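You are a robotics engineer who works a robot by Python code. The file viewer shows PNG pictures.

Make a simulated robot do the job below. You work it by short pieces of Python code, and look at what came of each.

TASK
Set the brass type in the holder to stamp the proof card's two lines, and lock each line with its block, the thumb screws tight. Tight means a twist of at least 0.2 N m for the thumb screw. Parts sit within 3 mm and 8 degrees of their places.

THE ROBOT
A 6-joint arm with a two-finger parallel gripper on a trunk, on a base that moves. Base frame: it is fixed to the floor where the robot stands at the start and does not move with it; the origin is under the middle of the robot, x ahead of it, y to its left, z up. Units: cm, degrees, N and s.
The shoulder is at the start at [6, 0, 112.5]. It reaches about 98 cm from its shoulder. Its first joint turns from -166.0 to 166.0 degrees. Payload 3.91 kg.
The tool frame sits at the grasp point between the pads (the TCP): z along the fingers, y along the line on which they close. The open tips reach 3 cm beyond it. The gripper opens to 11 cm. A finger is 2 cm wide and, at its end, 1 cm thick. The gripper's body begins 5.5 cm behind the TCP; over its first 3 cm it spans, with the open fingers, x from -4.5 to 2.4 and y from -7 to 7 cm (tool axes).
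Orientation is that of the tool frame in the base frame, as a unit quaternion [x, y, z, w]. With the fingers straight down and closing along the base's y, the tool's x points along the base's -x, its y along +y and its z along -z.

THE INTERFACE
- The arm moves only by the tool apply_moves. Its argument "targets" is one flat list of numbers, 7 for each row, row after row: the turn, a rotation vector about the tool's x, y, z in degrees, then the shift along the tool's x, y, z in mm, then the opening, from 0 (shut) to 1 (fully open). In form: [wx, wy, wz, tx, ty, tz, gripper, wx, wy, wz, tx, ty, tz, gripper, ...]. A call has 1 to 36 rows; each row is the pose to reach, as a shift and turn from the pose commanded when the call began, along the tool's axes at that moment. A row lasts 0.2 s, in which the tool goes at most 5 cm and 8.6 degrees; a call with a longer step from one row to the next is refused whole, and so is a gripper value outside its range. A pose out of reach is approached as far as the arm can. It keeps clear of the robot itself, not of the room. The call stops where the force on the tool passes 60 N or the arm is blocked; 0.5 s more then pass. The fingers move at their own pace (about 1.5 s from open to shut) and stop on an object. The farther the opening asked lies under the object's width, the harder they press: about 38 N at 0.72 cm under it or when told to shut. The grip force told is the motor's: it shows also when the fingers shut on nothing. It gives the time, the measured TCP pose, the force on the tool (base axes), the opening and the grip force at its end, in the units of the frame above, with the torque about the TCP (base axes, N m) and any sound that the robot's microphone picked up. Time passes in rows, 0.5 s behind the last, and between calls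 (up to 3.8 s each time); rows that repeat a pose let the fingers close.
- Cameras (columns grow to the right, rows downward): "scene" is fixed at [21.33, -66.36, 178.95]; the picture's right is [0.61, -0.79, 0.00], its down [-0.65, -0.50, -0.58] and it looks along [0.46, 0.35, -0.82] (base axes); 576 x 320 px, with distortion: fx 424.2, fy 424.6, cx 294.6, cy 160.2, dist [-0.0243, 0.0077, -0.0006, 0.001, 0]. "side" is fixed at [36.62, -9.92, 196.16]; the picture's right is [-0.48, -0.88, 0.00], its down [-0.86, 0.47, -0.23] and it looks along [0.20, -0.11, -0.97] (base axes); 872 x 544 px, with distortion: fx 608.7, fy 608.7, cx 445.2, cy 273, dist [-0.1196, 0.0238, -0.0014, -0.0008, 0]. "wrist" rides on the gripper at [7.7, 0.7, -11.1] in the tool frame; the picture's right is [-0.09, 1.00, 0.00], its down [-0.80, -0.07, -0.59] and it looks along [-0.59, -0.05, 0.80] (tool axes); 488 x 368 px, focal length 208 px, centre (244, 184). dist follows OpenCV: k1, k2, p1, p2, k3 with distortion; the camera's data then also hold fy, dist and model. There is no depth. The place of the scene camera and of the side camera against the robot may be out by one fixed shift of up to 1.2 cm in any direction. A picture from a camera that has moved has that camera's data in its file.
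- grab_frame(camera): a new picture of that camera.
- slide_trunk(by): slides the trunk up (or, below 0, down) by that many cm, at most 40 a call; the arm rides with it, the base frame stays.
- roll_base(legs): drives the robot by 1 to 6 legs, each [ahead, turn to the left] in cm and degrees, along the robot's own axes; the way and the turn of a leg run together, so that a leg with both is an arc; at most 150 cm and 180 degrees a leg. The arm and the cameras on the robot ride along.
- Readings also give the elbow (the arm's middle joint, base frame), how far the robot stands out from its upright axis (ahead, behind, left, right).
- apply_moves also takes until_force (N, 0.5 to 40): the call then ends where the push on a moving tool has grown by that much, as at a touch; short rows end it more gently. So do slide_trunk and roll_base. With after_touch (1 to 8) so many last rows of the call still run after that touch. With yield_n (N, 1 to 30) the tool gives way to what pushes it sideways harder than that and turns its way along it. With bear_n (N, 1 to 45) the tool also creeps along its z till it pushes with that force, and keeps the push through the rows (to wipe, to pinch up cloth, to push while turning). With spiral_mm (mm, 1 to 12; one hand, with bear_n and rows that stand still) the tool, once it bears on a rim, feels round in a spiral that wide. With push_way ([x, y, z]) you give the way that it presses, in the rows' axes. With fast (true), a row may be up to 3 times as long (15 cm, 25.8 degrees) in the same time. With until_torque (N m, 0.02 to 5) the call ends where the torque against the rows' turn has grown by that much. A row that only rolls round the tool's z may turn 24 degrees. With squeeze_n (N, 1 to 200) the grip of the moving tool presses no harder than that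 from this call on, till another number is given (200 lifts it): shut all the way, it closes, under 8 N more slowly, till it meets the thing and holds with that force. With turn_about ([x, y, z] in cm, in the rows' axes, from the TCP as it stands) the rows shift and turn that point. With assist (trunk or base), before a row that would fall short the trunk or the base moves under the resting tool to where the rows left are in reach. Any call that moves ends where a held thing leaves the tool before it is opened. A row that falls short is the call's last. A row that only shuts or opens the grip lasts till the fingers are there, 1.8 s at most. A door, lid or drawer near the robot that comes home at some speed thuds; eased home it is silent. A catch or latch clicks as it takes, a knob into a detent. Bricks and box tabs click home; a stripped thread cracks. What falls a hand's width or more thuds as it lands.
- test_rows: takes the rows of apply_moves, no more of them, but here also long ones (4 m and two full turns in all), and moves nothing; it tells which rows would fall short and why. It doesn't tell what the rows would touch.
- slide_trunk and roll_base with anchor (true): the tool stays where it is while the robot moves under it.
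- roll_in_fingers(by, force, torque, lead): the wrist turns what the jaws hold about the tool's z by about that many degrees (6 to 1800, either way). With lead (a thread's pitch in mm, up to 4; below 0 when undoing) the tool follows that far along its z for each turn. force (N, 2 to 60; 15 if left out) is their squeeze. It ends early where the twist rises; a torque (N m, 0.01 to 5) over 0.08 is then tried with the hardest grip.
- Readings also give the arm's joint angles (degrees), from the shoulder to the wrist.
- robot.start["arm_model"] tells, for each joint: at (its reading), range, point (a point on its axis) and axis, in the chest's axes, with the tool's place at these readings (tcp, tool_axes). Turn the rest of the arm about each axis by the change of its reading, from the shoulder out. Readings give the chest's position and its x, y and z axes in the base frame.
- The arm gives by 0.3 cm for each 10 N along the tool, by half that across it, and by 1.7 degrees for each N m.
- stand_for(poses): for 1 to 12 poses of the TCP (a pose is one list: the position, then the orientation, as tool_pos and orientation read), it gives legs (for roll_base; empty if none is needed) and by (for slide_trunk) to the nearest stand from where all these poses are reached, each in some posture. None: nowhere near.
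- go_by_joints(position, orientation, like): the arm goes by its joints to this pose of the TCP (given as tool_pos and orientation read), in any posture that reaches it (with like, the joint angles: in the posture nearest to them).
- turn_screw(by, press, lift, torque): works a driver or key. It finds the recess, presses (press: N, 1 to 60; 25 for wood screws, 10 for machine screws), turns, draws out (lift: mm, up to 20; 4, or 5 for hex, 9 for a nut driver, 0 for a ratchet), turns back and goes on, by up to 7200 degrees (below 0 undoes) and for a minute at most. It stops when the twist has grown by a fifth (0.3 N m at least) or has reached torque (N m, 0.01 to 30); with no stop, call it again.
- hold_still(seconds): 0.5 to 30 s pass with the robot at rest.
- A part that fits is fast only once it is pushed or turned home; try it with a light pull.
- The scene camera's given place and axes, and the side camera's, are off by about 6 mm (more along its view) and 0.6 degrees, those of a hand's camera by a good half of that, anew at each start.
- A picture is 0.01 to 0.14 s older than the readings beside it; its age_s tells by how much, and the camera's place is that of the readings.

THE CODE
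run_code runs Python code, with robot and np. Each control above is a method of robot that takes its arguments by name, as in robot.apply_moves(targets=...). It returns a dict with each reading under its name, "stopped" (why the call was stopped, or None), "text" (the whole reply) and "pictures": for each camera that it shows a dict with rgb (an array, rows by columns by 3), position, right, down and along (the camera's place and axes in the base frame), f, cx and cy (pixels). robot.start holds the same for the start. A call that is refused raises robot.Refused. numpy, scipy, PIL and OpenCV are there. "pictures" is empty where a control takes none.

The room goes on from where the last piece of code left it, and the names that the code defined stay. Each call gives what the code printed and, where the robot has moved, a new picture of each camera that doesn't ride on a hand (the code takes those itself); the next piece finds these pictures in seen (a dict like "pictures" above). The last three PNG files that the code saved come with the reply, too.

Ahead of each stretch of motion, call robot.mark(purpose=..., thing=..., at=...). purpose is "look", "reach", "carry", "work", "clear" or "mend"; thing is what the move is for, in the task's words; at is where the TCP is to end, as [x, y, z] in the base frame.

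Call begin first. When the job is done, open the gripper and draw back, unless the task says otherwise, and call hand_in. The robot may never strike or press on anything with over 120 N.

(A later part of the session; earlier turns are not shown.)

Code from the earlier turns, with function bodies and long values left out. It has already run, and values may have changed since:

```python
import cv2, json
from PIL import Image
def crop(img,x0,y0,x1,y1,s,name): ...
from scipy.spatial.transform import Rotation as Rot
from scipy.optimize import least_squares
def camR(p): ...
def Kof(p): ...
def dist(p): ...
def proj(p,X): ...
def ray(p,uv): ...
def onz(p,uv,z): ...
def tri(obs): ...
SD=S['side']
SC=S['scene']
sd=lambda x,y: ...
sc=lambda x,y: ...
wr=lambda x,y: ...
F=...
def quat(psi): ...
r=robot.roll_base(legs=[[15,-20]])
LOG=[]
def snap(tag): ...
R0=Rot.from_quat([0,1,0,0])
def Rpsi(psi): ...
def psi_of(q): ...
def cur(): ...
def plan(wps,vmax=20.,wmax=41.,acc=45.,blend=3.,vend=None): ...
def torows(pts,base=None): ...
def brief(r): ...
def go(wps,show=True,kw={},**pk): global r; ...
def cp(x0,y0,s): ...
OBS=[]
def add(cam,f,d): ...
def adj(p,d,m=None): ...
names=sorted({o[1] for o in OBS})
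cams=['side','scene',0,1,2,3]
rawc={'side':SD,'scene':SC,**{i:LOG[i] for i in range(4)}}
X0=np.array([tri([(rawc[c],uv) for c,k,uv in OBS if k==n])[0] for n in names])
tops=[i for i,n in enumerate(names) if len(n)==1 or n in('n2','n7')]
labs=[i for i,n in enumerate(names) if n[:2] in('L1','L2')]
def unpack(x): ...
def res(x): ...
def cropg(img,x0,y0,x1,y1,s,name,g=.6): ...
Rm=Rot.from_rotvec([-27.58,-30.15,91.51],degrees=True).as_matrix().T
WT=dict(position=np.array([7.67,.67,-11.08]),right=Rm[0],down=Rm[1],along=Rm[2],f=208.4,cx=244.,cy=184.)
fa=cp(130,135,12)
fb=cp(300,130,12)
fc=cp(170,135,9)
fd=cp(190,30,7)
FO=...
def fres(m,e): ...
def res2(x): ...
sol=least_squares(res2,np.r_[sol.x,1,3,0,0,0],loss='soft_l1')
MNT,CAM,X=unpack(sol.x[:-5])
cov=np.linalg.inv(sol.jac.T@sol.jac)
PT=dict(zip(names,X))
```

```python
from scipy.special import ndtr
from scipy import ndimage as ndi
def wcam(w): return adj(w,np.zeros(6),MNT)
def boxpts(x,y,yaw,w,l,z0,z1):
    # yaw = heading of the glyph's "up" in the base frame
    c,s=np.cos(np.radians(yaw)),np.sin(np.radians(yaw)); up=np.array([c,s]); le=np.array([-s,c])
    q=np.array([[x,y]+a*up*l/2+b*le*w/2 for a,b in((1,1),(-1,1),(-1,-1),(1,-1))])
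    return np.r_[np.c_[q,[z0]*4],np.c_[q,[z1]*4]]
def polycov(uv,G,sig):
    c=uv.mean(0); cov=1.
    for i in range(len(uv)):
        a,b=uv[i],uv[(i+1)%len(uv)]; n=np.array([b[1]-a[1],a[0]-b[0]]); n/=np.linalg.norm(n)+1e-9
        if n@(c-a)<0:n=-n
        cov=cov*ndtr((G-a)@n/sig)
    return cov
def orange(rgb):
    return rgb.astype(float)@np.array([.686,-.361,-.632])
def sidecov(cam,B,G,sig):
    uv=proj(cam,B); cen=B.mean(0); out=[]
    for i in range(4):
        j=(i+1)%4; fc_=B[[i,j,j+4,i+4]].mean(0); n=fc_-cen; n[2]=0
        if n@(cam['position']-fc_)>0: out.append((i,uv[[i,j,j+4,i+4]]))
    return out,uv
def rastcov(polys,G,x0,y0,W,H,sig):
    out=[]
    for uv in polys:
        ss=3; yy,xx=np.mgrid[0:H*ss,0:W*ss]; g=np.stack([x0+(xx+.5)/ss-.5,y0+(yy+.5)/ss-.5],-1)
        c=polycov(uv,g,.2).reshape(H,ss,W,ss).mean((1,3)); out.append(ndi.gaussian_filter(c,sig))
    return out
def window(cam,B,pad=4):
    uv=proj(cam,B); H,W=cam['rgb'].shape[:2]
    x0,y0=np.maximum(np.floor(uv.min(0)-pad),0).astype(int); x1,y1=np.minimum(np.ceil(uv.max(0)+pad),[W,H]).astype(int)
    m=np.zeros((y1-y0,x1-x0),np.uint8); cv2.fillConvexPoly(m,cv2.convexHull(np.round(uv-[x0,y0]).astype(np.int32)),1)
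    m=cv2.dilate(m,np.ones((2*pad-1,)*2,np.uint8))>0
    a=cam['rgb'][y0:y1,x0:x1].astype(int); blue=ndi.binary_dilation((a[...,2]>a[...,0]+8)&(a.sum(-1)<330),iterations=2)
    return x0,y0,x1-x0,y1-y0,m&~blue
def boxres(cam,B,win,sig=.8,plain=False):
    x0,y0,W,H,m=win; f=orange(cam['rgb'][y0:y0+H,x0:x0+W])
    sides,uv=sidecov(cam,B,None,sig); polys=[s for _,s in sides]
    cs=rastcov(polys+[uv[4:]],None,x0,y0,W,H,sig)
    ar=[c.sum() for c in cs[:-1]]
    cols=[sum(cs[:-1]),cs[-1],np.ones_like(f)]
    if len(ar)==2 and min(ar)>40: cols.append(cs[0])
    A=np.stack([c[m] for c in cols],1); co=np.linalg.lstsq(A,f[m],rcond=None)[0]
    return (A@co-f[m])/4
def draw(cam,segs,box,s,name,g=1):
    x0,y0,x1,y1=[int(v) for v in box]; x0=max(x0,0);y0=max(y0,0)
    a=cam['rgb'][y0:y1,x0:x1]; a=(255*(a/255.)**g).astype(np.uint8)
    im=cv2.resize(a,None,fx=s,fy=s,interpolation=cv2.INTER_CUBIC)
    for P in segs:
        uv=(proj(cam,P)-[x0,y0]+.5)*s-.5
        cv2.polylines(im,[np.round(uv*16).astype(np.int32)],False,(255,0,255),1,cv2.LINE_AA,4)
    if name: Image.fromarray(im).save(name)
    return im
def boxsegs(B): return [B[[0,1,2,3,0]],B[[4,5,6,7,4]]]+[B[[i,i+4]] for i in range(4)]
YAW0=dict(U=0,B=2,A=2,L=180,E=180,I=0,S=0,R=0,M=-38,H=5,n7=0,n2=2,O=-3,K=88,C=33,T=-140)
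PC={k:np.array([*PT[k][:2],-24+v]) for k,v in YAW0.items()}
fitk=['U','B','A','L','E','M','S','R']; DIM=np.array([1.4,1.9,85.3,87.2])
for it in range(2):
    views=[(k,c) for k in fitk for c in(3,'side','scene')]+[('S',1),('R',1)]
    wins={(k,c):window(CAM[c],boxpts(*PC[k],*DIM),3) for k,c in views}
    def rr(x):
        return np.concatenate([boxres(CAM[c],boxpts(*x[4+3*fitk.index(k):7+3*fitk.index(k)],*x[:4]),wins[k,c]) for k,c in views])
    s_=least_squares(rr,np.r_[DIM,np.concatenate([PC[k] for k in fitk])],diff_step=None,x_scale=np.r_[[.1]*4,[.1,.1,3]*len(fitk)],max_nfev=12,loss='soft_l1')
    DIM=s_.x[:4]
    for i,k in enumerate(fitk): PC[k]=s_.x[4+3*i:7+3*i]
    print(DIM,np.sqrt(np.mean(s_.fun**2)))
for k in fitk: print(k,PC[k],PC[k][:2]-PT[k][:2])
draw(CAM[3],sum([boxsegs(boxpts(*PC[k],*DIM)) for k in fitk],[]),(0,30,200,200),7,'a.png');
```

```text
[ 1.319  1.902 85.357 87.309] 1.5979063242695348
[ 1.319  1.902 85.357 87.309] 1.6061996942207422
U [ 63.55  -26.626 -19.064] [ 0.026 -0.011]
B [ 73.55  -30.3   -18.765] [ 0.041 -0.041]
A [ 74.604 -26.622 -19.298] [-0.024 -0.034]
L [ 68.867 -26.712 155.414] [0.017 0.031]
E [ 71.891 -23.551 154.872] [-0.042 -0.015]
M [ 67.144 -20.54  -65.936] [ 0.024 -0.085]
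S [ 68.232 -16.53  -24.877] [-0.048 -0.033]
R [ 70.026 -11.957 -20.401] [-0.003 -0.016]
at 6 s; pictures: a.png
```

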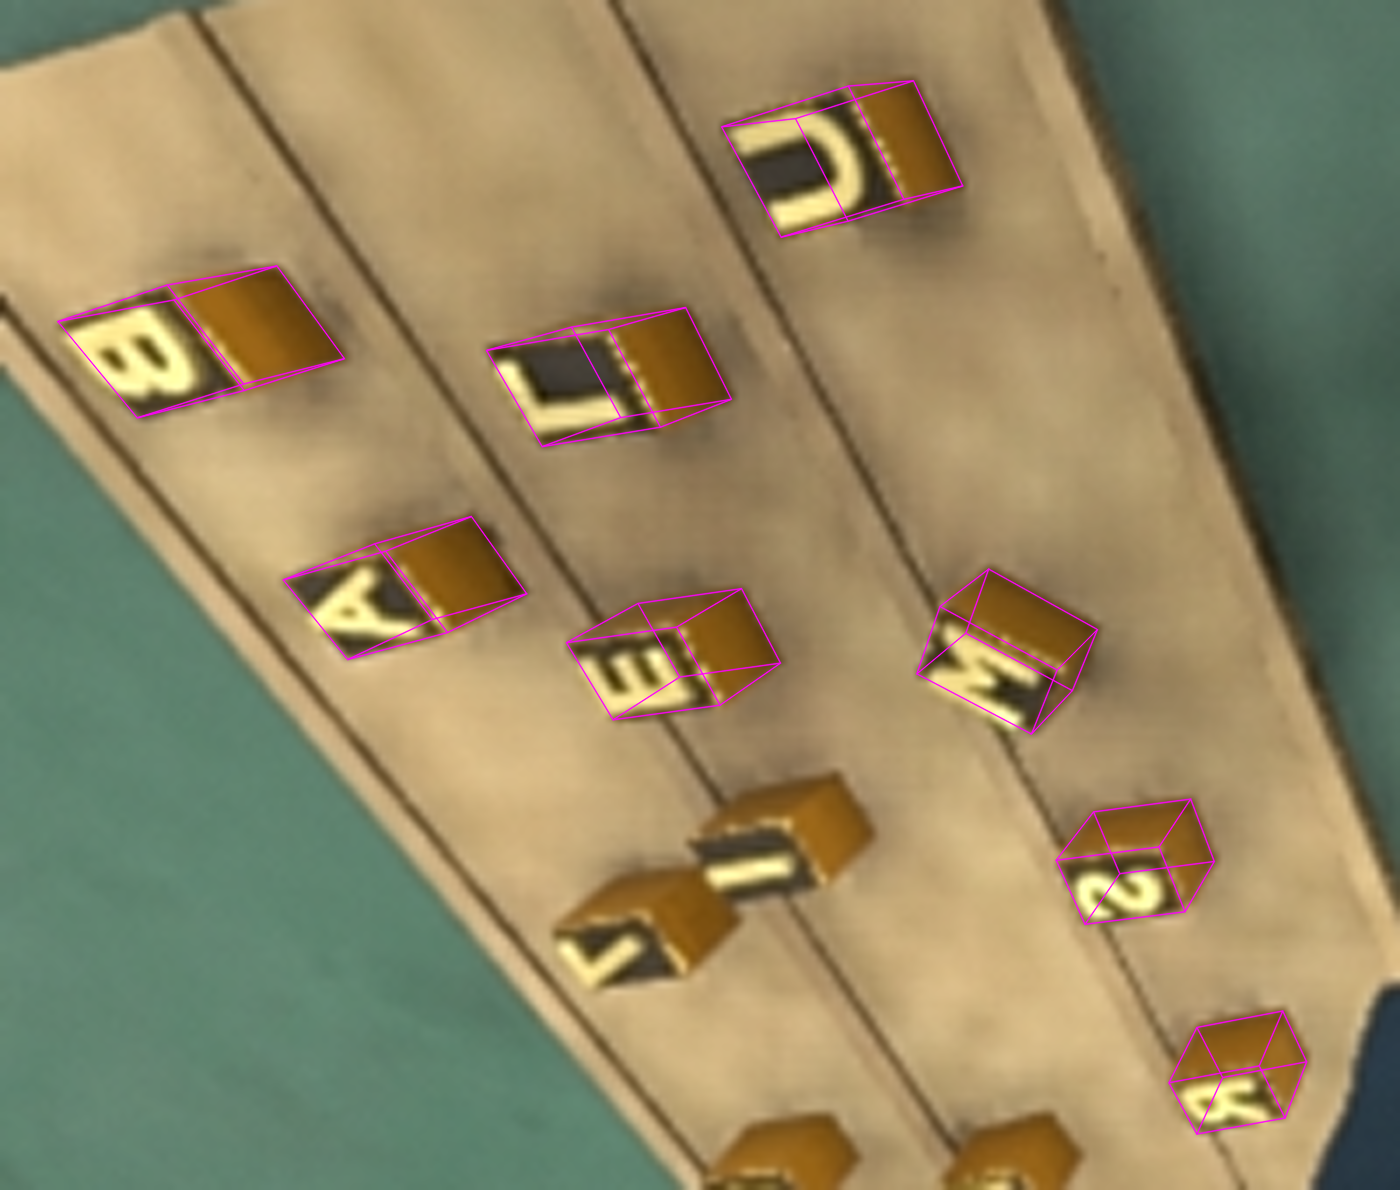

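```python
def hf(H,u,v,z):
    # holder frame: origin at line 1's START stop (slot middle), u toward the free end, v away from the robot
    th=np.radians(H[2]); up=np.array([np.cos(th),np.sin(th)]); le=np.array([-up[1],up[0]])
    return np.r_[np.array(H[:2])+u*le+v*up,H[3]+z]
# H: x,y,heading,ztop,depth,slot width,pitch,length,label u0,label u1,label half width
def hedges(H,cpos):
    E=[]; d,sw,pi_,L,a0,a1,lw=H[4:11]
    for li in(0,1):
        v0=-pi_*li
        for (p,q,inn) in(((0,-sw/2),(L,-sw/2),(0,1)),((0,sw/2),(L,sw/2),(0,-1)),((0,-sw/2),(0,sw/2),(1,0)),((L,-sw/2),(L,sw/2),(-1,0))):
            n=hf(H,*inn,0)-hf(H,0,0,0); A=hf(H,p[0],p[1]+v0,0)
            z=-d if n@(cpos-A)>0 else 0
            E.append((hf(H,p[0],p[1]+v0,z),hf(H,q[0],q[1]+v0,z),n))
        for (p,q,inn) in(((a0,-lw),(a1,-lw),(0,1)),((a0,lw),(a1,lw),(0,-1)),((a0,-lw),(a0,lw),(1,0)),((a1,-lw),(a1,lw),(-1,0))):
            E.append((hf(H,p[0],p[1]+v0,.02),hf(H,q[0],q[1]+v0,.02),hf(H,*inn,0)-hf(H,0,0,0)))
    return E
def badmask(cam):
    a=cam['rgb'].astype(int)
    blue=(a[...,2]>a[...,0]+18)&(a[...,0]<60); brass=(a[...,0]-a[...,2]>55)
    m=ndi.binary_dilation(ndi.binary_opening(blue)|brass,iterations=3)
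    if 'tag' in cam:
        yy,xx=np.mgrid[:368,:488]; m|=yy>217-(xx-110)*.058
    return m
def findedges(cam,E,rng=2.5,step=2.,thr=12,bad=None,img=None):
    g=cam['rgb'].astype(float).mean(-1) if img is None else img; bad=badmask(cam) if bad is None else bad; out=[]; Hh,Ww=g.shape
    ts=np.arange(-rng-1,rng+1.01,.25)
    for ei,(A,B,n) in enumerate(E):
        if min((A-cam['position'])@cam['along'],(B-cam['position'])@cam['along'])<3: continue
        a,b=proj(cam,[A,B]); Lp=np.linalg.norm(b-a)
        if Lp<6: continue
        for t in np.linspace(0,1,min(int(Lp/step),80)+2):
            P=A+(B-A)*t; p,pn=proj(cam,[P,P+.05*n])
            if min(np.linalg.norm(p-a),np.linalg.norm(p-b))<2.5: continue
            if not(5<p[0]<Ww-6 and 5<p[1]<Hh-6) or bad[int(round(p[1])),int(round(p[0]))]: continue
            tg=(b-a)/Lp; nn=np.array([-tg[1],tg[0]]); nn*=np.sign(nn@(pn-p))
            pr=sum(ndi.map_coordinates(g,(p+ts[:,None]*nn+k*tg).T[::-1],order=1) for k in(-1,0,1))/3
            gr=pr[4:]-pr[:-4]; tt=ts[2:-2]; i=np.argmax(gr)
            if gr[i]<thr or i<2 or i>len(gr)-3: continue
            wg=np.clip(gr-.4*gr[i],0,None)*(np.abs(tt-tt[i])<=1.3)
            out.append((ei,t,p+nn*(wg@tt/wg.sum()),nn))
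    return out
def edgeres(cam,E,M):
    if not M: return np.zeros(0)
    P=np.array([E[e][0]+(E[e][1]-E[e][0])*t for e,t,_,_ in M])
    return ((proj(cam,P)-np.array([m[2] for m in M]))*np.array([m[3] for m in M])).sum(1)
c1=(PT['L1DL']+PT['L1UL'])/2
HP=np.array([c1[0]+.1,c1[1]+.25,-23.3,87.08,.85,2.05,4.25,18.0,-4.15,-.27,1.44])
hv=['side','scene',1,2,3]
for it in range(3):
    Ms={c:findedges(CAM[c],hedges(HP,CAM[c]['position']),rng=2.5 if it==0 else 1.5) for c in hv}
    def rr(x):
        o=[]
        for i,c in enumerate(hv):
            d=x[11+3*i:14+3*i]; cam=adj(CAM[c],np.r_[d,0,0,0]); E=hedges(x[:11],CAM[c]['position'])
            o+=[edgeres(cam,E,Ms[c])/.25,d/.03]
        return np.concatenate(o)
    s_=least_squares(rr,np.r_[HP,np.zeros(15)],loss='soft_l1'); HP=s_.x[:11]
    print(HP,s_.x[11:],np.sqrt(np.mean(s_.fun**2)),[len(Ms[c]) for c in hv])
def hcoord(P,H=None):
    H=HP if H is None else H
    th=np.radians(H[2]); up=np.array([np.cos(th),np.sin(th)]); le=np.array([-up[1],up[0]]); d=np.array(P[:2])-H[:2]
    return np.array([d@le,d@up,P[2]-H[3]])
for c,k,uv in OBS:
    if k.startswith('hole'): print(c,k,hcoord(onz(CAM[c],uv,HP[3]-HP[4])[0]))
def hsegs(H):
    o=[]
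    for li in(0,1):
        for z in(0,-H[4]): o.append(np.array([hf(H,u,v-H[6]*li,z) for u,v in((0,-H[5]/2),(H[7],-H[5]/2),(H[7],H[5]/2),(0,H[5]/2),(0,-H[5]/2))]))
    return o
draw(CAM[3],hsegs(HP),(205,70,305,215),8,'a.png'); draw(CAM[1],hsegs(HP),(360,95,488,150),11,'b.png');
```

```text
[ 56.28  -16.201 -23.335  87.133   0.705   2.1     4.204  18.191  -4.201  -0.346   1.428] [-0.028 -0.043  0.009  0.022  0.001  0.01   0.01   0.007 -0.003  0.02   0.032 -0.001 -0.039 -0.005 -0.017] 0.7460631969702467 [253, 134, 217, 37, 283]
[ 56.282 -16.193 -23.336  87.136   0.706   2.099   4.203  18.182  -4.205  -0.351   1.428] [-0.027 -0.039  0.008  0.024  0.002  0.012  0.008  0.001 -0.005  0.021  0.029 -0.001 -0.038 -0.    -0.014] 0.6429396714263799 [255, 134, 219, 39, 278]
[ 56.282 -16.194 -23.335  87.137   0.705   2.099   4.203  18.182  -4.204  -0.35    1.428] [-0.027 -0.04   0.008  0.024  0.002  0.012  0.008  0.001 -0.004  0.021  0.029 -0.001 -0.038 -0.    -0.015] 0.6431871632640693 [255, 134, 219, 39, 279]
3 hole1 [16.027  0.008 -0.705]
1 hole2 [16.206 -4.246 -0.705]
1 hole1 [16.102 -0.052 -0.705]
side hole1 [16.36   0.004 -0.705]
side hole2 [16.365 -4.186 -0.705]
scene hole1 [16.292 -0.026 -0.705]
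scene hole2 [16.299 -4.226 -0.705]
at 6 s; pictures: a.png, b.png
```

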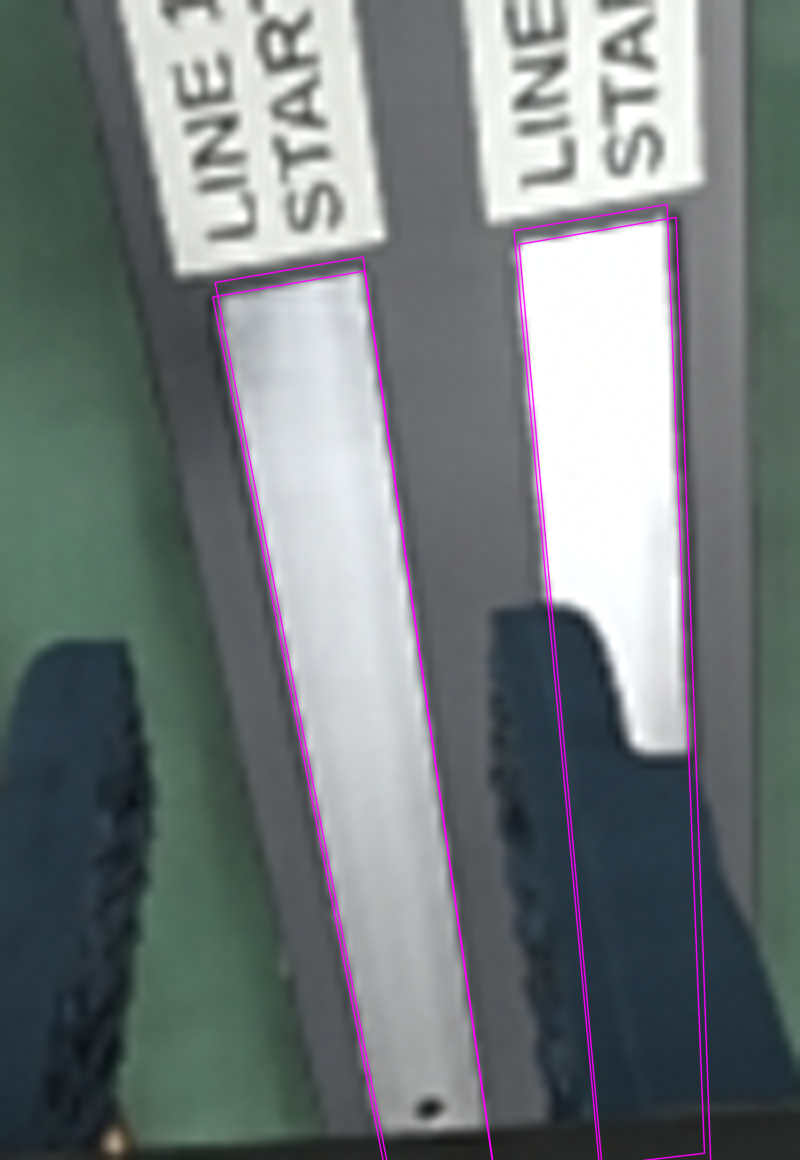

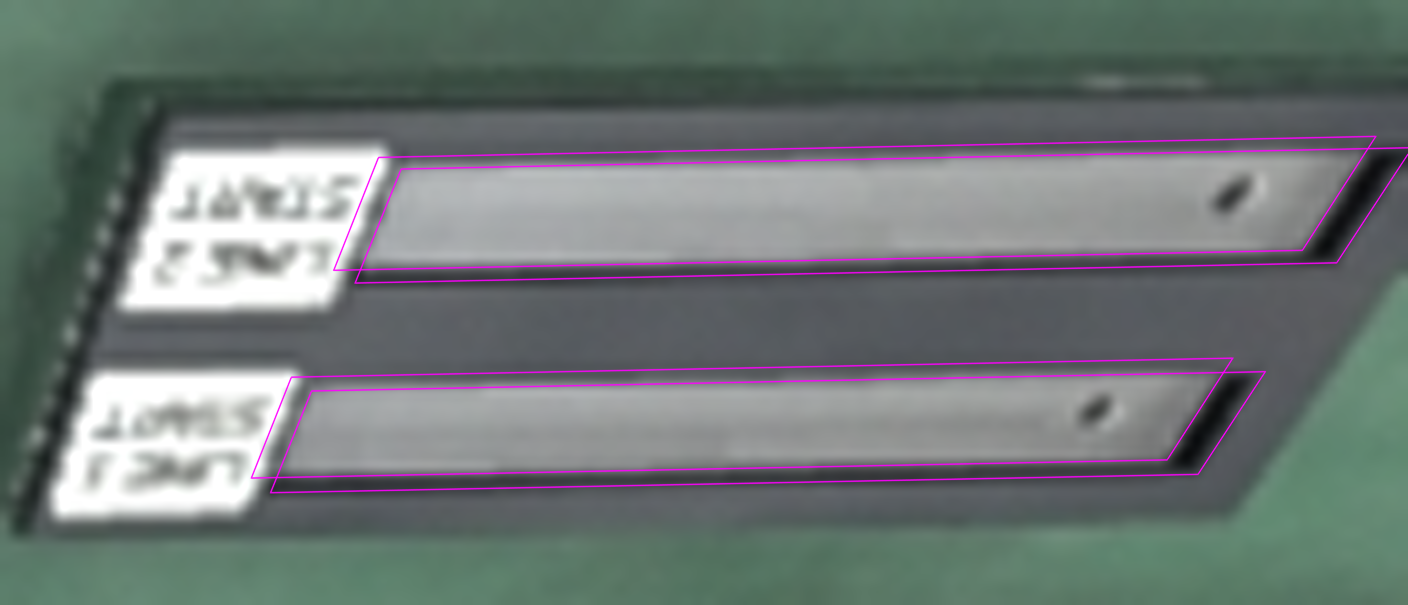

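```python
def toolpose(cam,mount=WT):
    Rc=camR(cam); Rt=Rc.T@camR(mount); return cam['position']-Rt@mount['position'],Rot.from_matrix(Rt)
WTC=adj(WT,np.zeros(6),MNT)
pp,RR=toolpose(LOG[3]); print(pp,psi_of(RR.as_quat()),(Rpsi(62)*RR.inv()).as_rotvec(degrees=True))
CMD=dict(pos=np.array([56.82,-14.6,99.03]),R=RR,psi=psi_of(RR.as_quat()),open=3.4)
def send(pts,kw={},gain=.2,show=True):
    global r
    pts=np.array(pts,float)
    r=robot.apply_moves(targets=torows(pts,(CMD['pos'],CMD['R'],CMD['psi'])),**kw)
    q=pts[-1]; CMD.update(pos=q[:3].copy(),R=Rpsi(q[3]),psi=q[3],open=q[4])
    e=np.array(r['tool_pos'])-q[:3]; er=(Rot.from_quat(r['orientation'])*CMD['R'].inv()).as_rotvec()
    if r['stopped']: gain=1.
    CMD['pos']=CMD['pos']+gain*e; CMD['R']=Rot.from_rotvec(gain*er)*CMD['R']; CMD['psi']+=gain*np.degrees(er[2])
    if show: print(len(pts),'rows',brief(r),'err',e.round(2),np.degrees(er).round(2))
    return r
def here(): return [*CMD['pos'],CMD['psi'],CMD['open']]
def go(wps,kw={},gain=.2,**pk): return send(plan([here()]+[list(w) for w in wps],**pk),kw,gain)
def xdir(psi): return -np.array([np.cos(np.radians(psi)),np.sin(np.radians(psi)),0])
def ydir(psi): return np.array([-np.sin(np.radians(psi)),np.cos(np.radians(psi)),0])
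OFF=.38; ZG=85.36+1.0+3.0
def grasp_pose(k):
    psi=(PC[k][2]+90+180-20)%360-180+20
    return np.r_[PC[k][:2],ZG]-OFF*xdir(psi),psi
g,psi=grasp_pose('R'); print(g,psi)
robot.mark(purpose='reach',thing='brass type R',at=[float(v) for v in g])
go([[*(g+[0,0,5]),psi,3.4],[*(g+[0,0,2.3]),psi,3.4]],blend=3)
w=snap('R hover'); cam=wcam(w); print(toolpose(w)[0])
draw(cam,boxsegs(boxpts(*PC['R'],*DIM)),(180,90,310,200),9,'a.png'); crop(w['rgb'],0,0,488,230,3,'b.png')
```

```text
[ 56.827 -14.608  99.038] 61.99981296171434 [0.031 0.024 0.   ]
[ 70.159 -11.601  89.36 ] 69.5990598610174
7 rows t=8.2 pos=[70.36, -11.64, 91.74] psi=69.64 F=[0.7, 0.7, -0.7] T=[0.01, 0.04, -0.01] open=3.43 gf=0.1 stop=None err [ 0.2  -0.04  0.08] [0.22 0.29 0.04]
[ 70.343 -11.696  91.654]
at 8 s; pictures: scene, side, a.png, b.png
```

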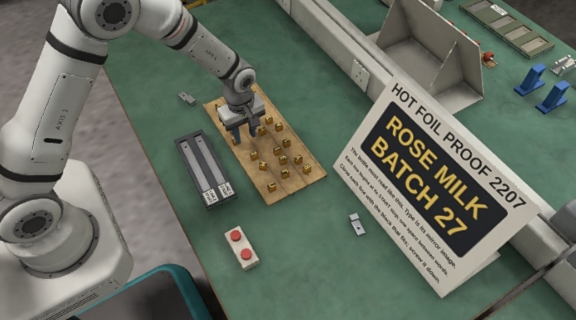

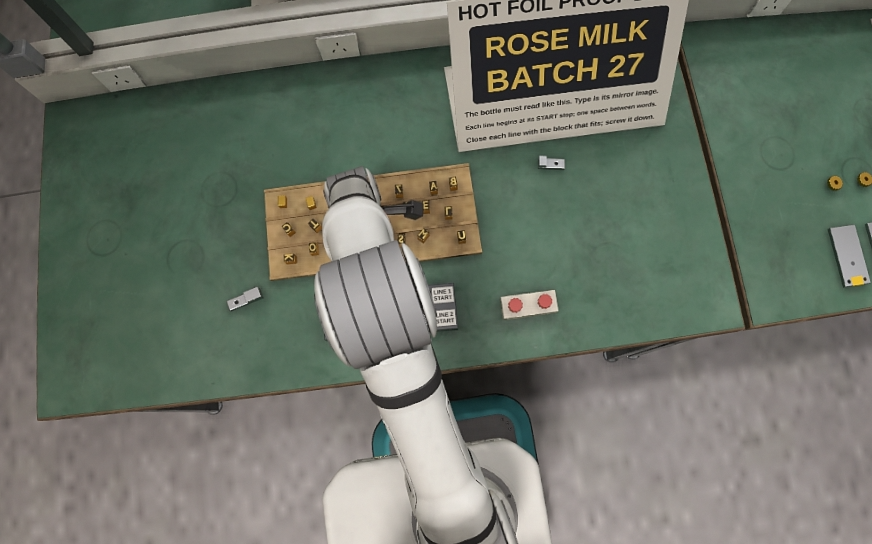

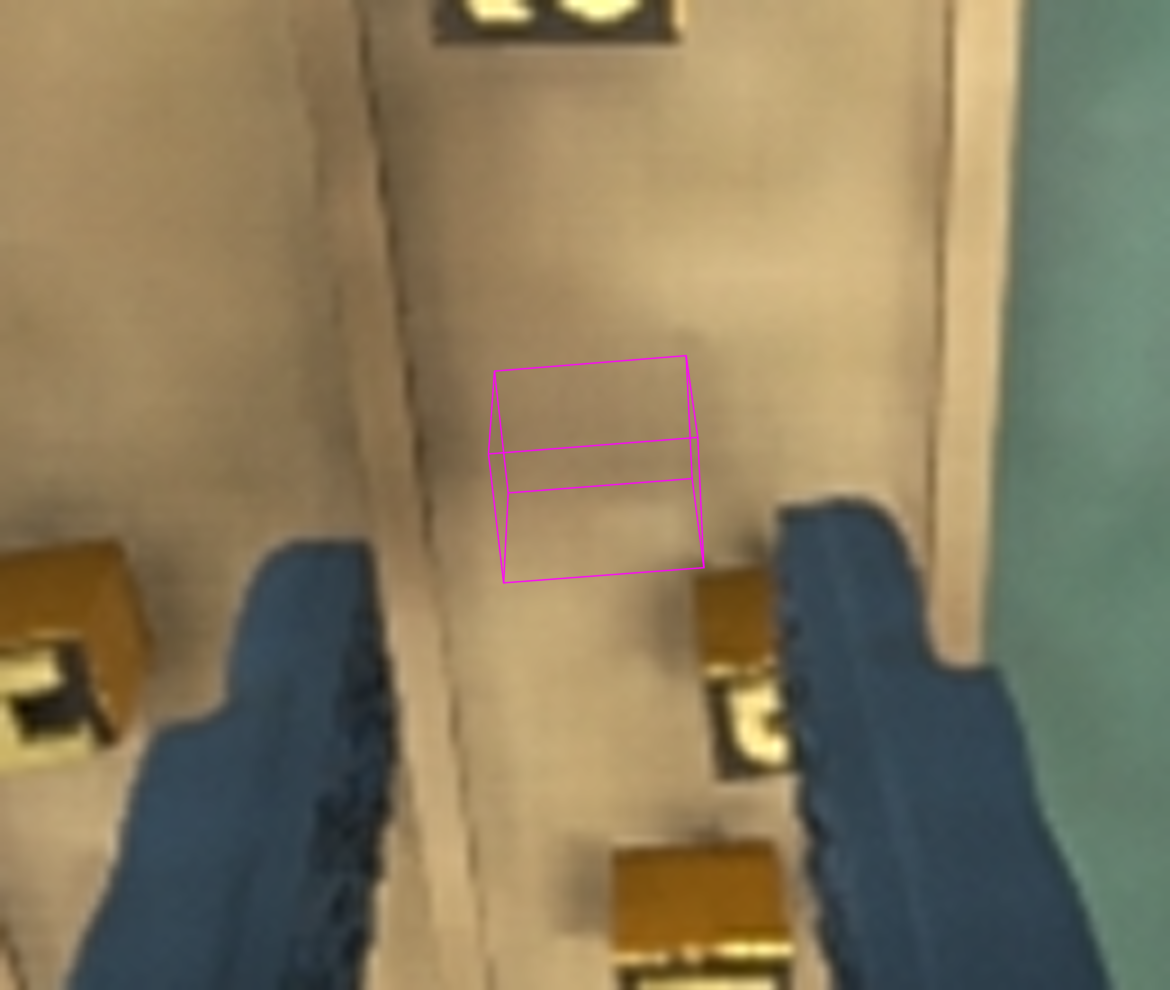

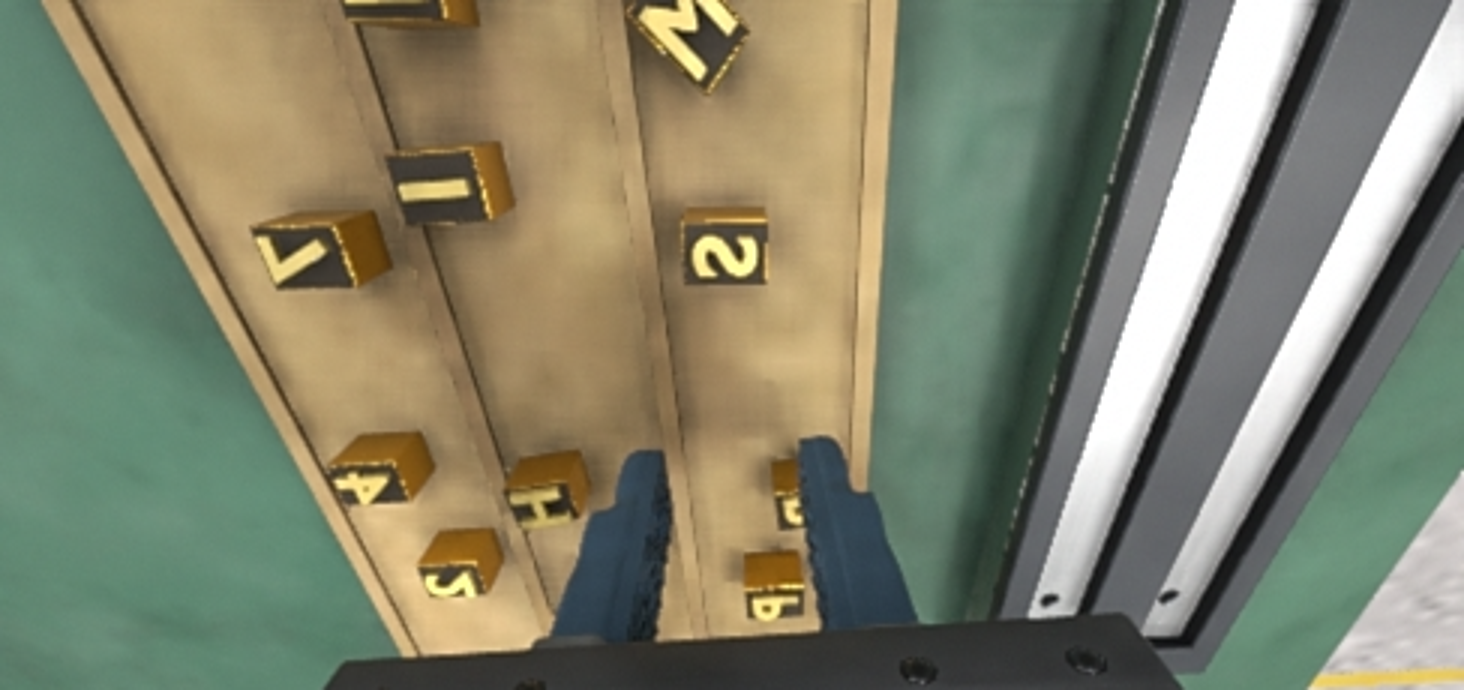

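```python
allsegs=sum([boxsegs(boxpts(*PC[k],*DIM)) for k in PC],[])+hsegs(HP)
draw(cam,allsegs,(60,0,420,220),4,'a.png')
def fixcam(name,pic):
    c=dict(CAM[name]); c['rgb']=pic['rgb']; return c
a=draw(fixcam('scene',seen['scene']),[],(200,85,320,205),6,None); b=draw(CAM['scene'],[],(200,85,320,205),6,None)
Image.fromarray(np.hstack([a,b])).save('b.png')
```

```text
at 8 s; pictures: a.png, b.png
```

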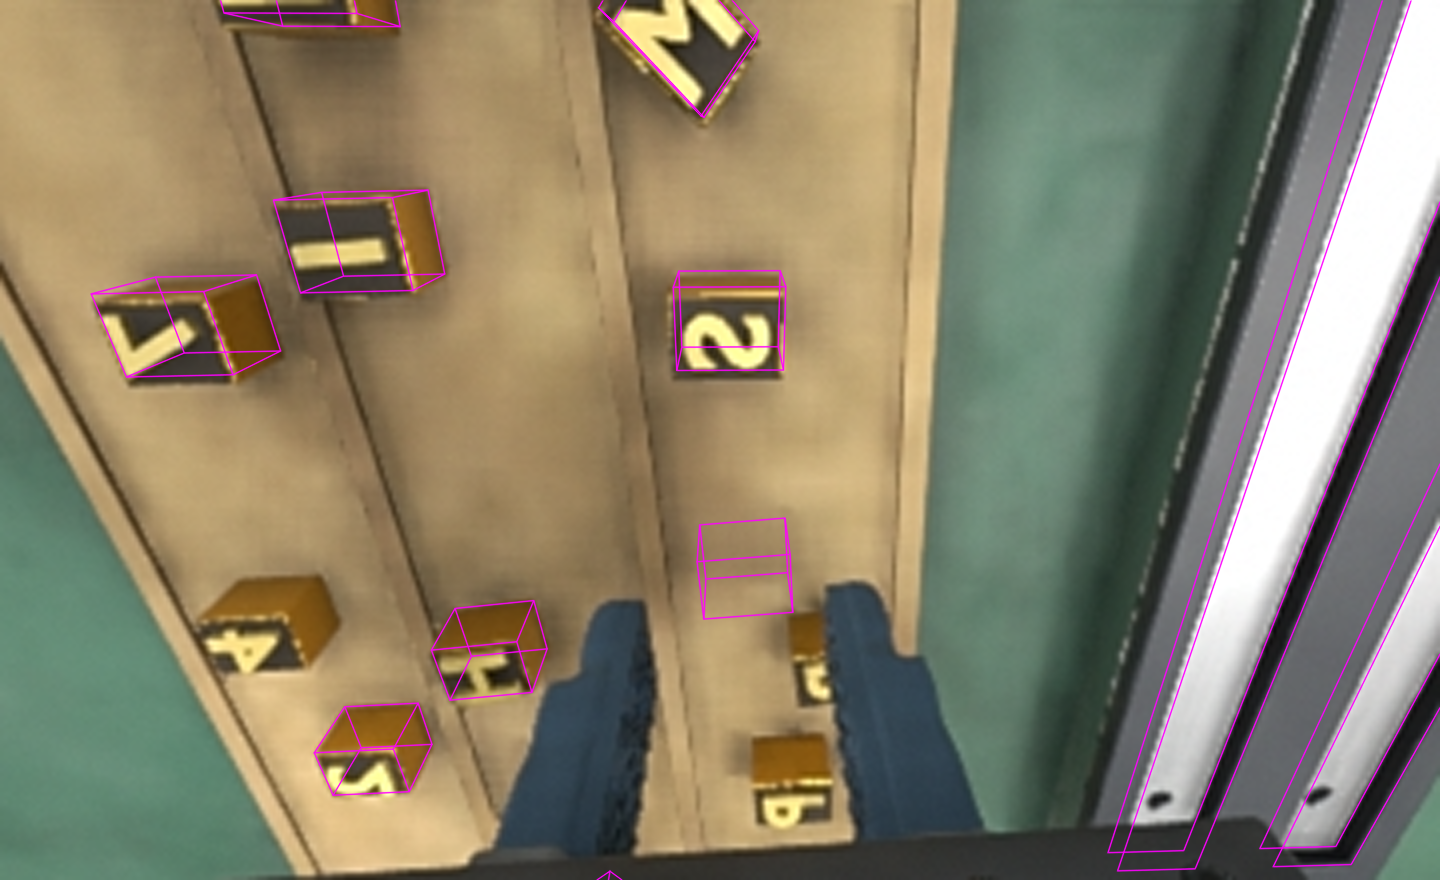

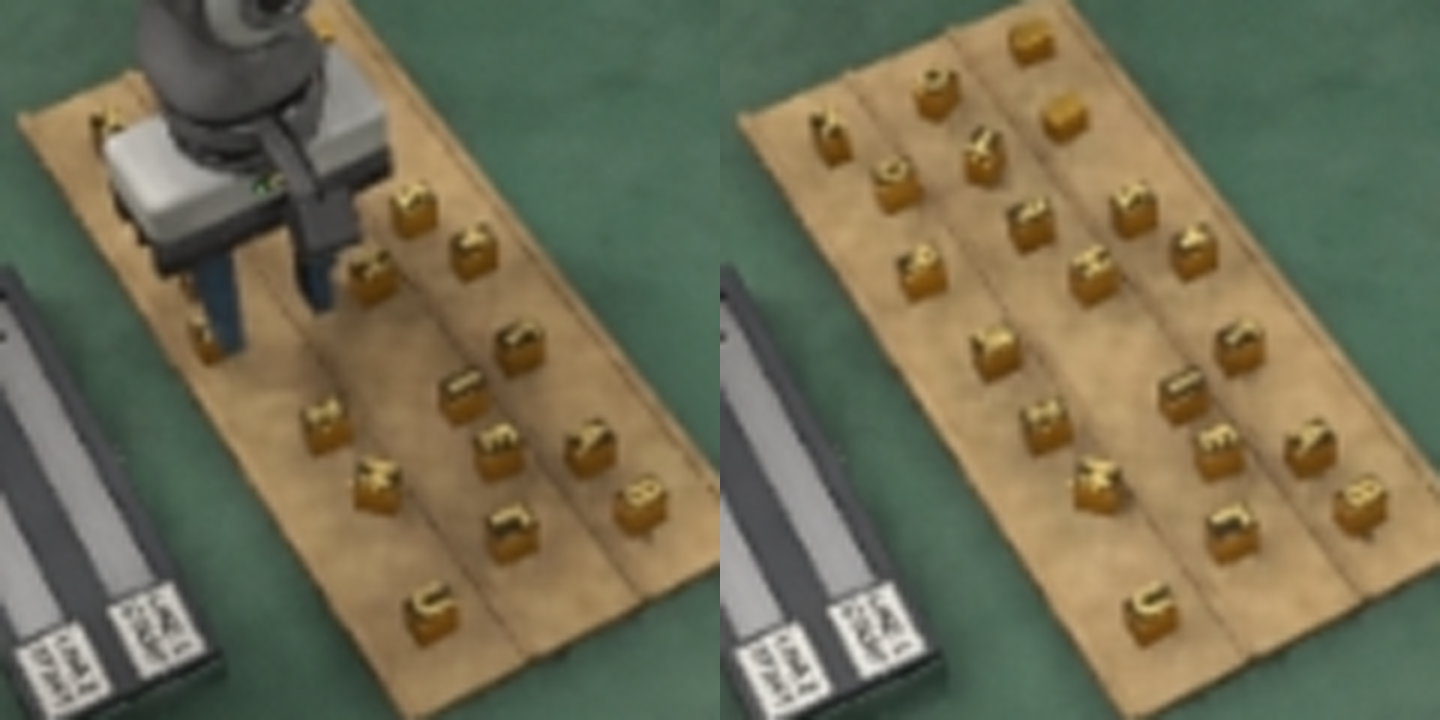

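```python
def fitpiece(k,camsl,dim=None,x0=None,pad=4,its=3,prior=None):
    dim=DIM if dim is None else dim; x=np.array(PC[k] if x0 is None else x0,float)
    for it in range(its):
        wins=[window(c,boxpts(*x,*dim),pad) for c in camsl]; xs=x.copy()
        f=lambda x: np.concatenate([boxres(c,boxpts(*x,*dim),wn) for c,wn in zip(camsl,wins)]+[(x-xs)/[.3,.3,8]])
        s=least_squares(f,x,x_scale=[.1,.1,3],max_nfev=15,loss='soft_l1'); x=s.x
    return x,np.sqrt(np.mean(s.fun**2))
P=onz(cam,[(60+790/4,615/4)],85.36)[0]; print(P)
x0=np.r_[P[:2]-.68*xdir(psi)[:2]+.95*ydir(psi)[:2],-21]
xr,e=fitpiece('R',[cam,fixcam('scene',seen['scene'])],x0=x0); print(x0,xr,e)
for k in ['S','I','n7','H','n2']: print(k,fitpiece(k,[cam]),PC[k])
draw(cam,boxsegs(boxpts(*xr,*DIM)),(230,130,300,215),12,'a.png');
```

```text
[69.719 -9.905 85.36 ]
[ 69.065  -8.937 -21.   ] [ 69.076  -9.047 -14.019] 1.4489573043256625
S (array([ 68.322, -16.44 , -24.499]), np.float64(2.0119304267355607)) [ 68.232 -16.53  -24.877]
I (array([ 73.465, -20.298, -21.571]), np.float64(1.2371629327774232)) [ 73.419 -20.334 -24.   ]
n7 (array([ 77.213, -20.494, -24.215]), np.float64(1.1902907536326113)) [ 77.151 -20.607 -24.   ]
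H (array([ 76.194, -12.543, -16.013]), np.float64(1.0238947530127238)) [ 76.176 -12.593 -19.   ]
n2 (array([ 80.494, -11.41 , -21.574]), np.float64(1.686732930994574)) [ 80.471 -11.458 -22.   ]
at 8 s; pictures: a.png
```

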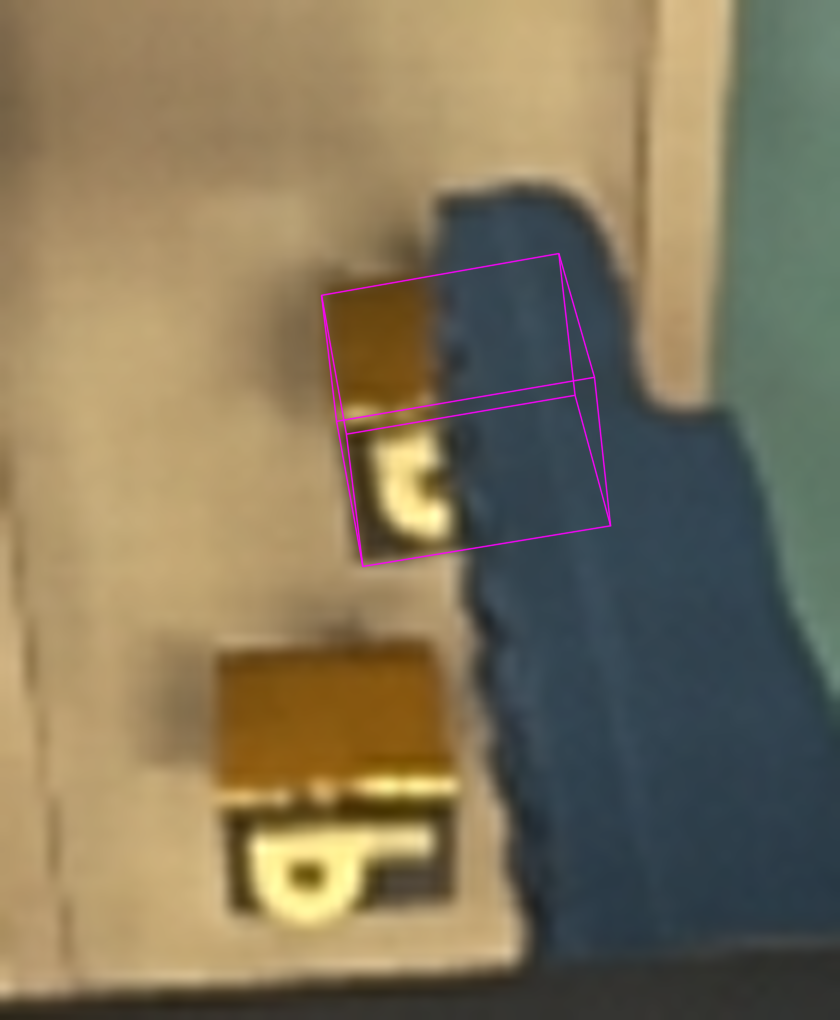

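```python
PC['R']=np.array([69.08,-9.05,-18.5])
g,psi=grasp_pose('R')
robot.mark(purpose='reach',thing='brass type R',at=[float(v) for v in g])
go([[*(g+[0,0,2.0]),psi,3.4]])
w=snap('R hover2'); cam=wcam(w); print(toolpose(w)[0])
xr,e=fitpiece('R',[cam]); print(xr,e)
print('S',fitpiece('S',[cam]),'H',fitpiece('H',[cam]))
draw(cam,boxsegs(boxpts(*xr,*DIM)),(200,110,290,190),12,'a.png'); draw(cam,sum([boxsegs(boxpts(*PC[k],*DIM)) for k in PC],[])+hsegs(HP),(60,0,420,220),4,'b.png');
```

```text
3 rows t=9.2 pos=[69.2, -8.63, 91.38] psi=71.45 F=[-0.5, -0.1, -0.8] T=[-0.01, 0.02, 0.01] open=3.43 gf=0.1 stop=None err [-0.    0.06  0.02] [ 0.12  0.23 -0.05]
[69.194 -8.624 91.304]
[ 69.016  -8.994 -16.226] 0.9736176219900523
S (array([ 68.264, -16.359, -21.978]), np.float64(1.2315014965274593)) H (array([ 76.163, -12.527, -16.409]), np.float64(1.032714423982369))
at 9 s; pictures: scene, side, a.png, b.png
```

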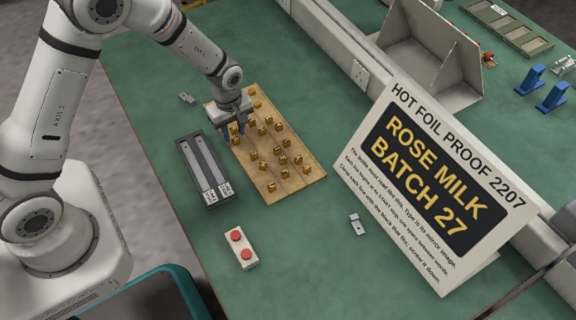

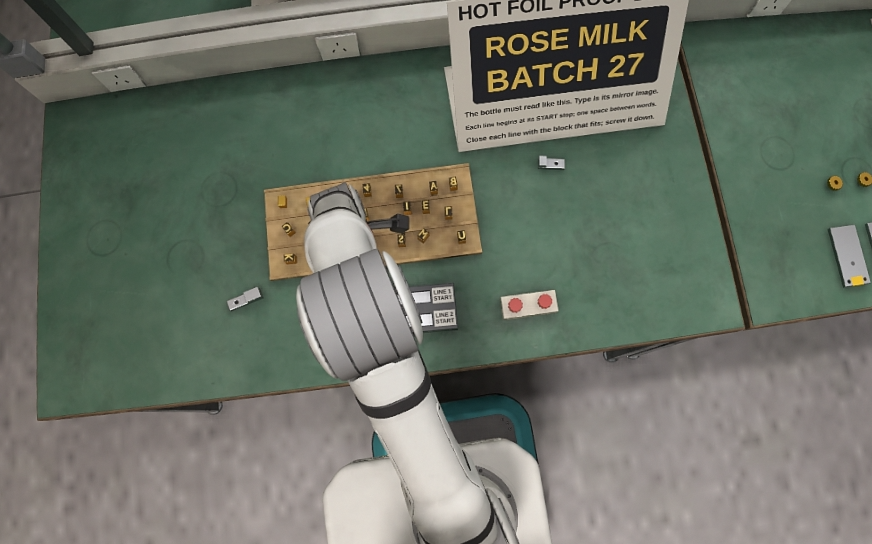

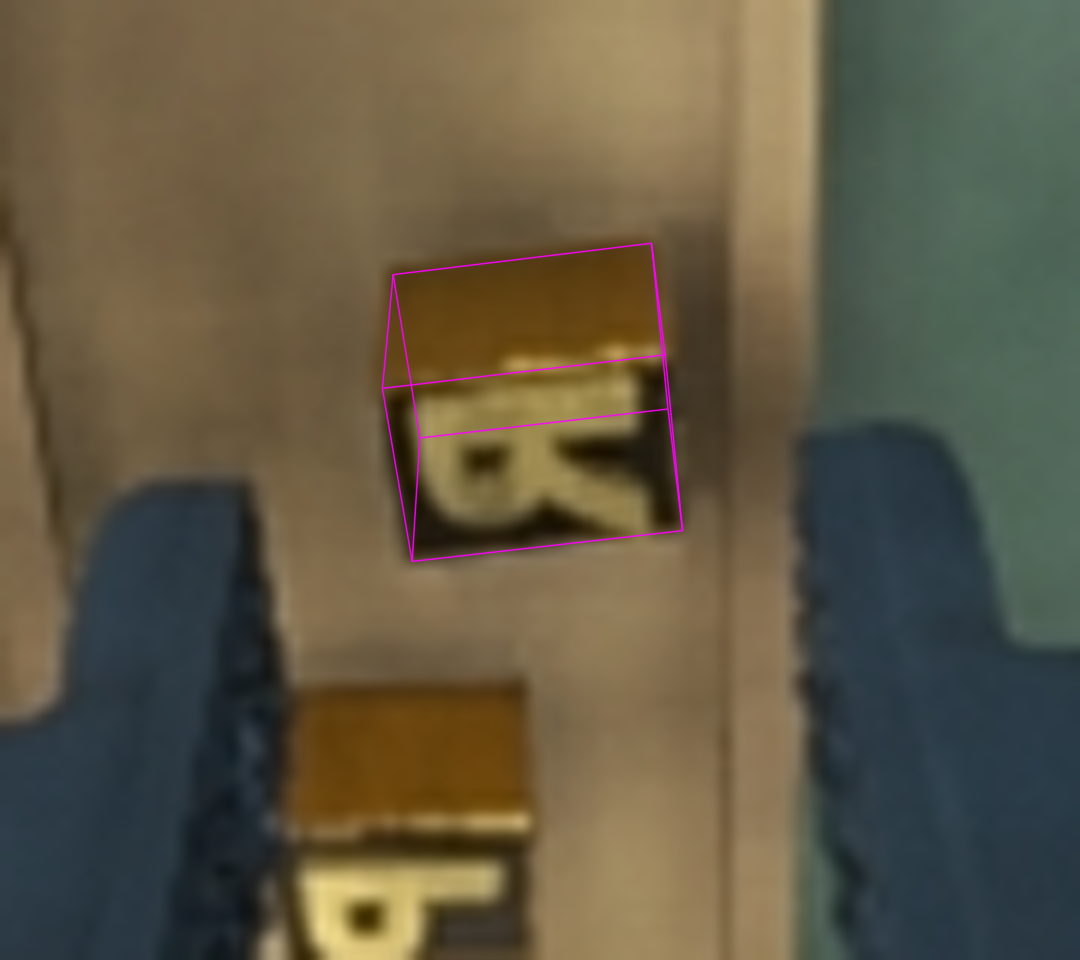

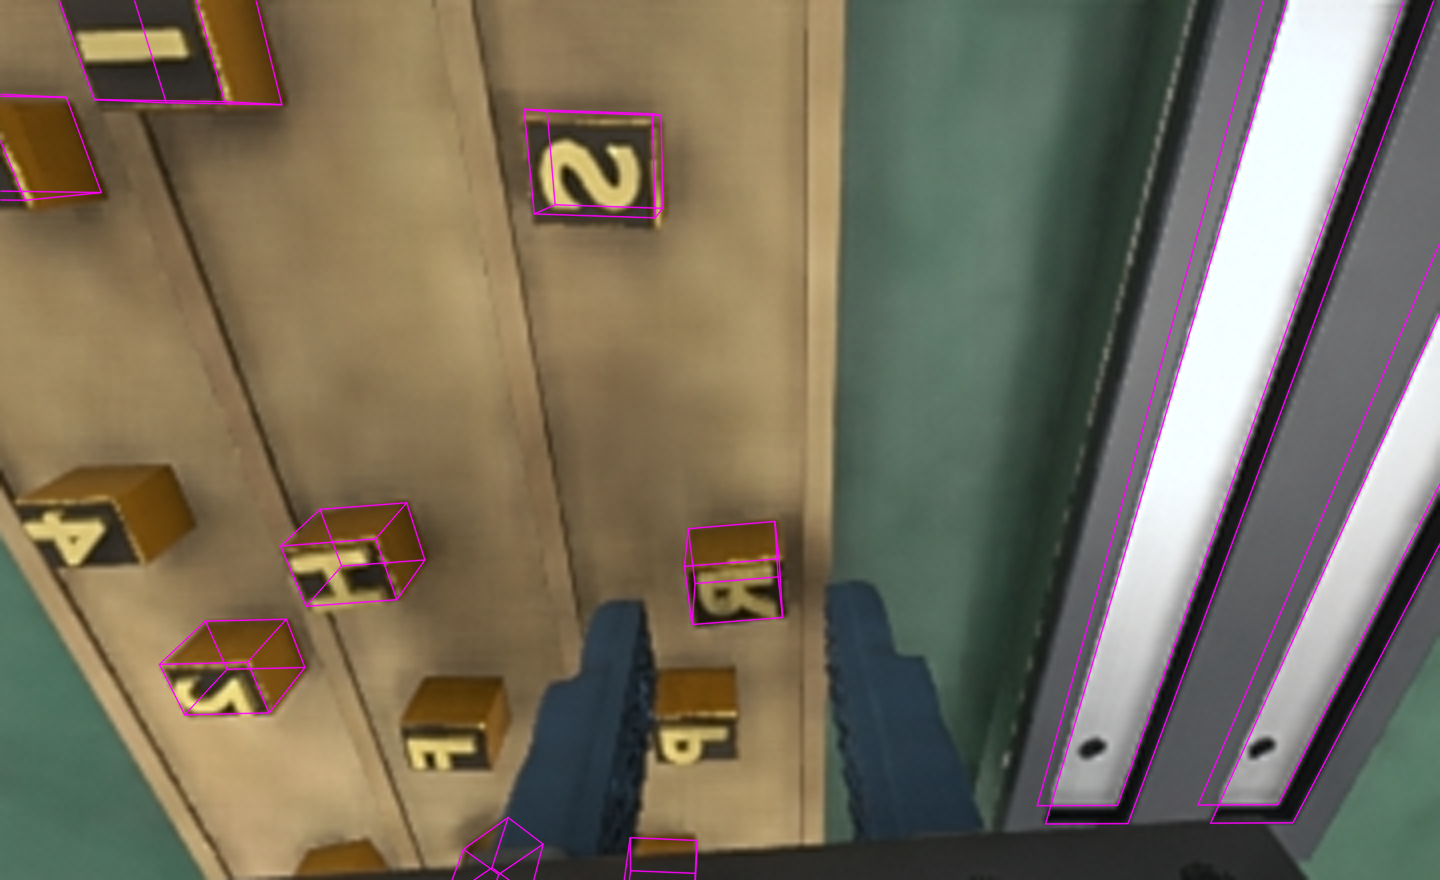

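```python
PC['R']=xr; DIM=np.array([1.38,1.96,85.36,87.31])
def grip_at(g,psi,w,sq=15):
    tp,Rt=toolpose(w); tgt=CMD['pos']+(g-tp); tgt[2]=g[2]
    pts=plan([here(),[*tgt,psi,CMD['open']]],vmax=8,acc=30)
    pts=np.vstack([pts,np.r_[pts[-1][:4],0]])
    return send(pts,dict(squeeze_n=sq),gain=0.1)
xr,e=fitpiece('R',[cam]); PC['R']=xr
g,psi=grasp_pose('R'); print(xr,g,psi)
grip_at(g,psi,w)
w=snap('R grip'); cam=wcam(w); print(toolpose(w)[0])
def toolcam(w):
    # the wrist camera in a frame that rides with the tool: axes like the base's at psi=0, origin at the TCP
    M=R0.as_matrix(); c=dict(w); c['position']=M@WTC['position']; c['right'],c['down'],c['along']=camR(WTC)@M.T; return c
def fitheld(w,h=1.95,x0=(-OFF,0,-90),zb=-4.0):
    c=toolcam(w); x,e=fitpiece(None,[c],dim=[DIM[0],DIM[1],zb,zb+h],x0=x0); return x,e,c
x,e,c=fitheld(w); print(x,e)
draw(c,boxsegs(boxpts(*x,DIM[0],DIM[1],-4,-2.05)),(200,115,290,195),12,'a.png',g=.7);
```

```text
[ 69.021  -8.964 -15.737] [69.124 -8.598 89.36 ] 74.26253119496593
4 rows t=11.4 pos=[69.14, -8.67, 89.39] psi=74.06 F=[1.0, -0.2, 0.3] T=[-0.01, 0.0, 0.0] open=1.94 gf=13.2 stop=None err [ 0.01 -0.02  0.03] [-0.21  0.27 -0.2 ]
[69.162 -8.578 89.43 ]
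[ -0.305  -0.01  -89.046] 1.1294699781002369
at 11 s; pictures: scene, side, a.png
```

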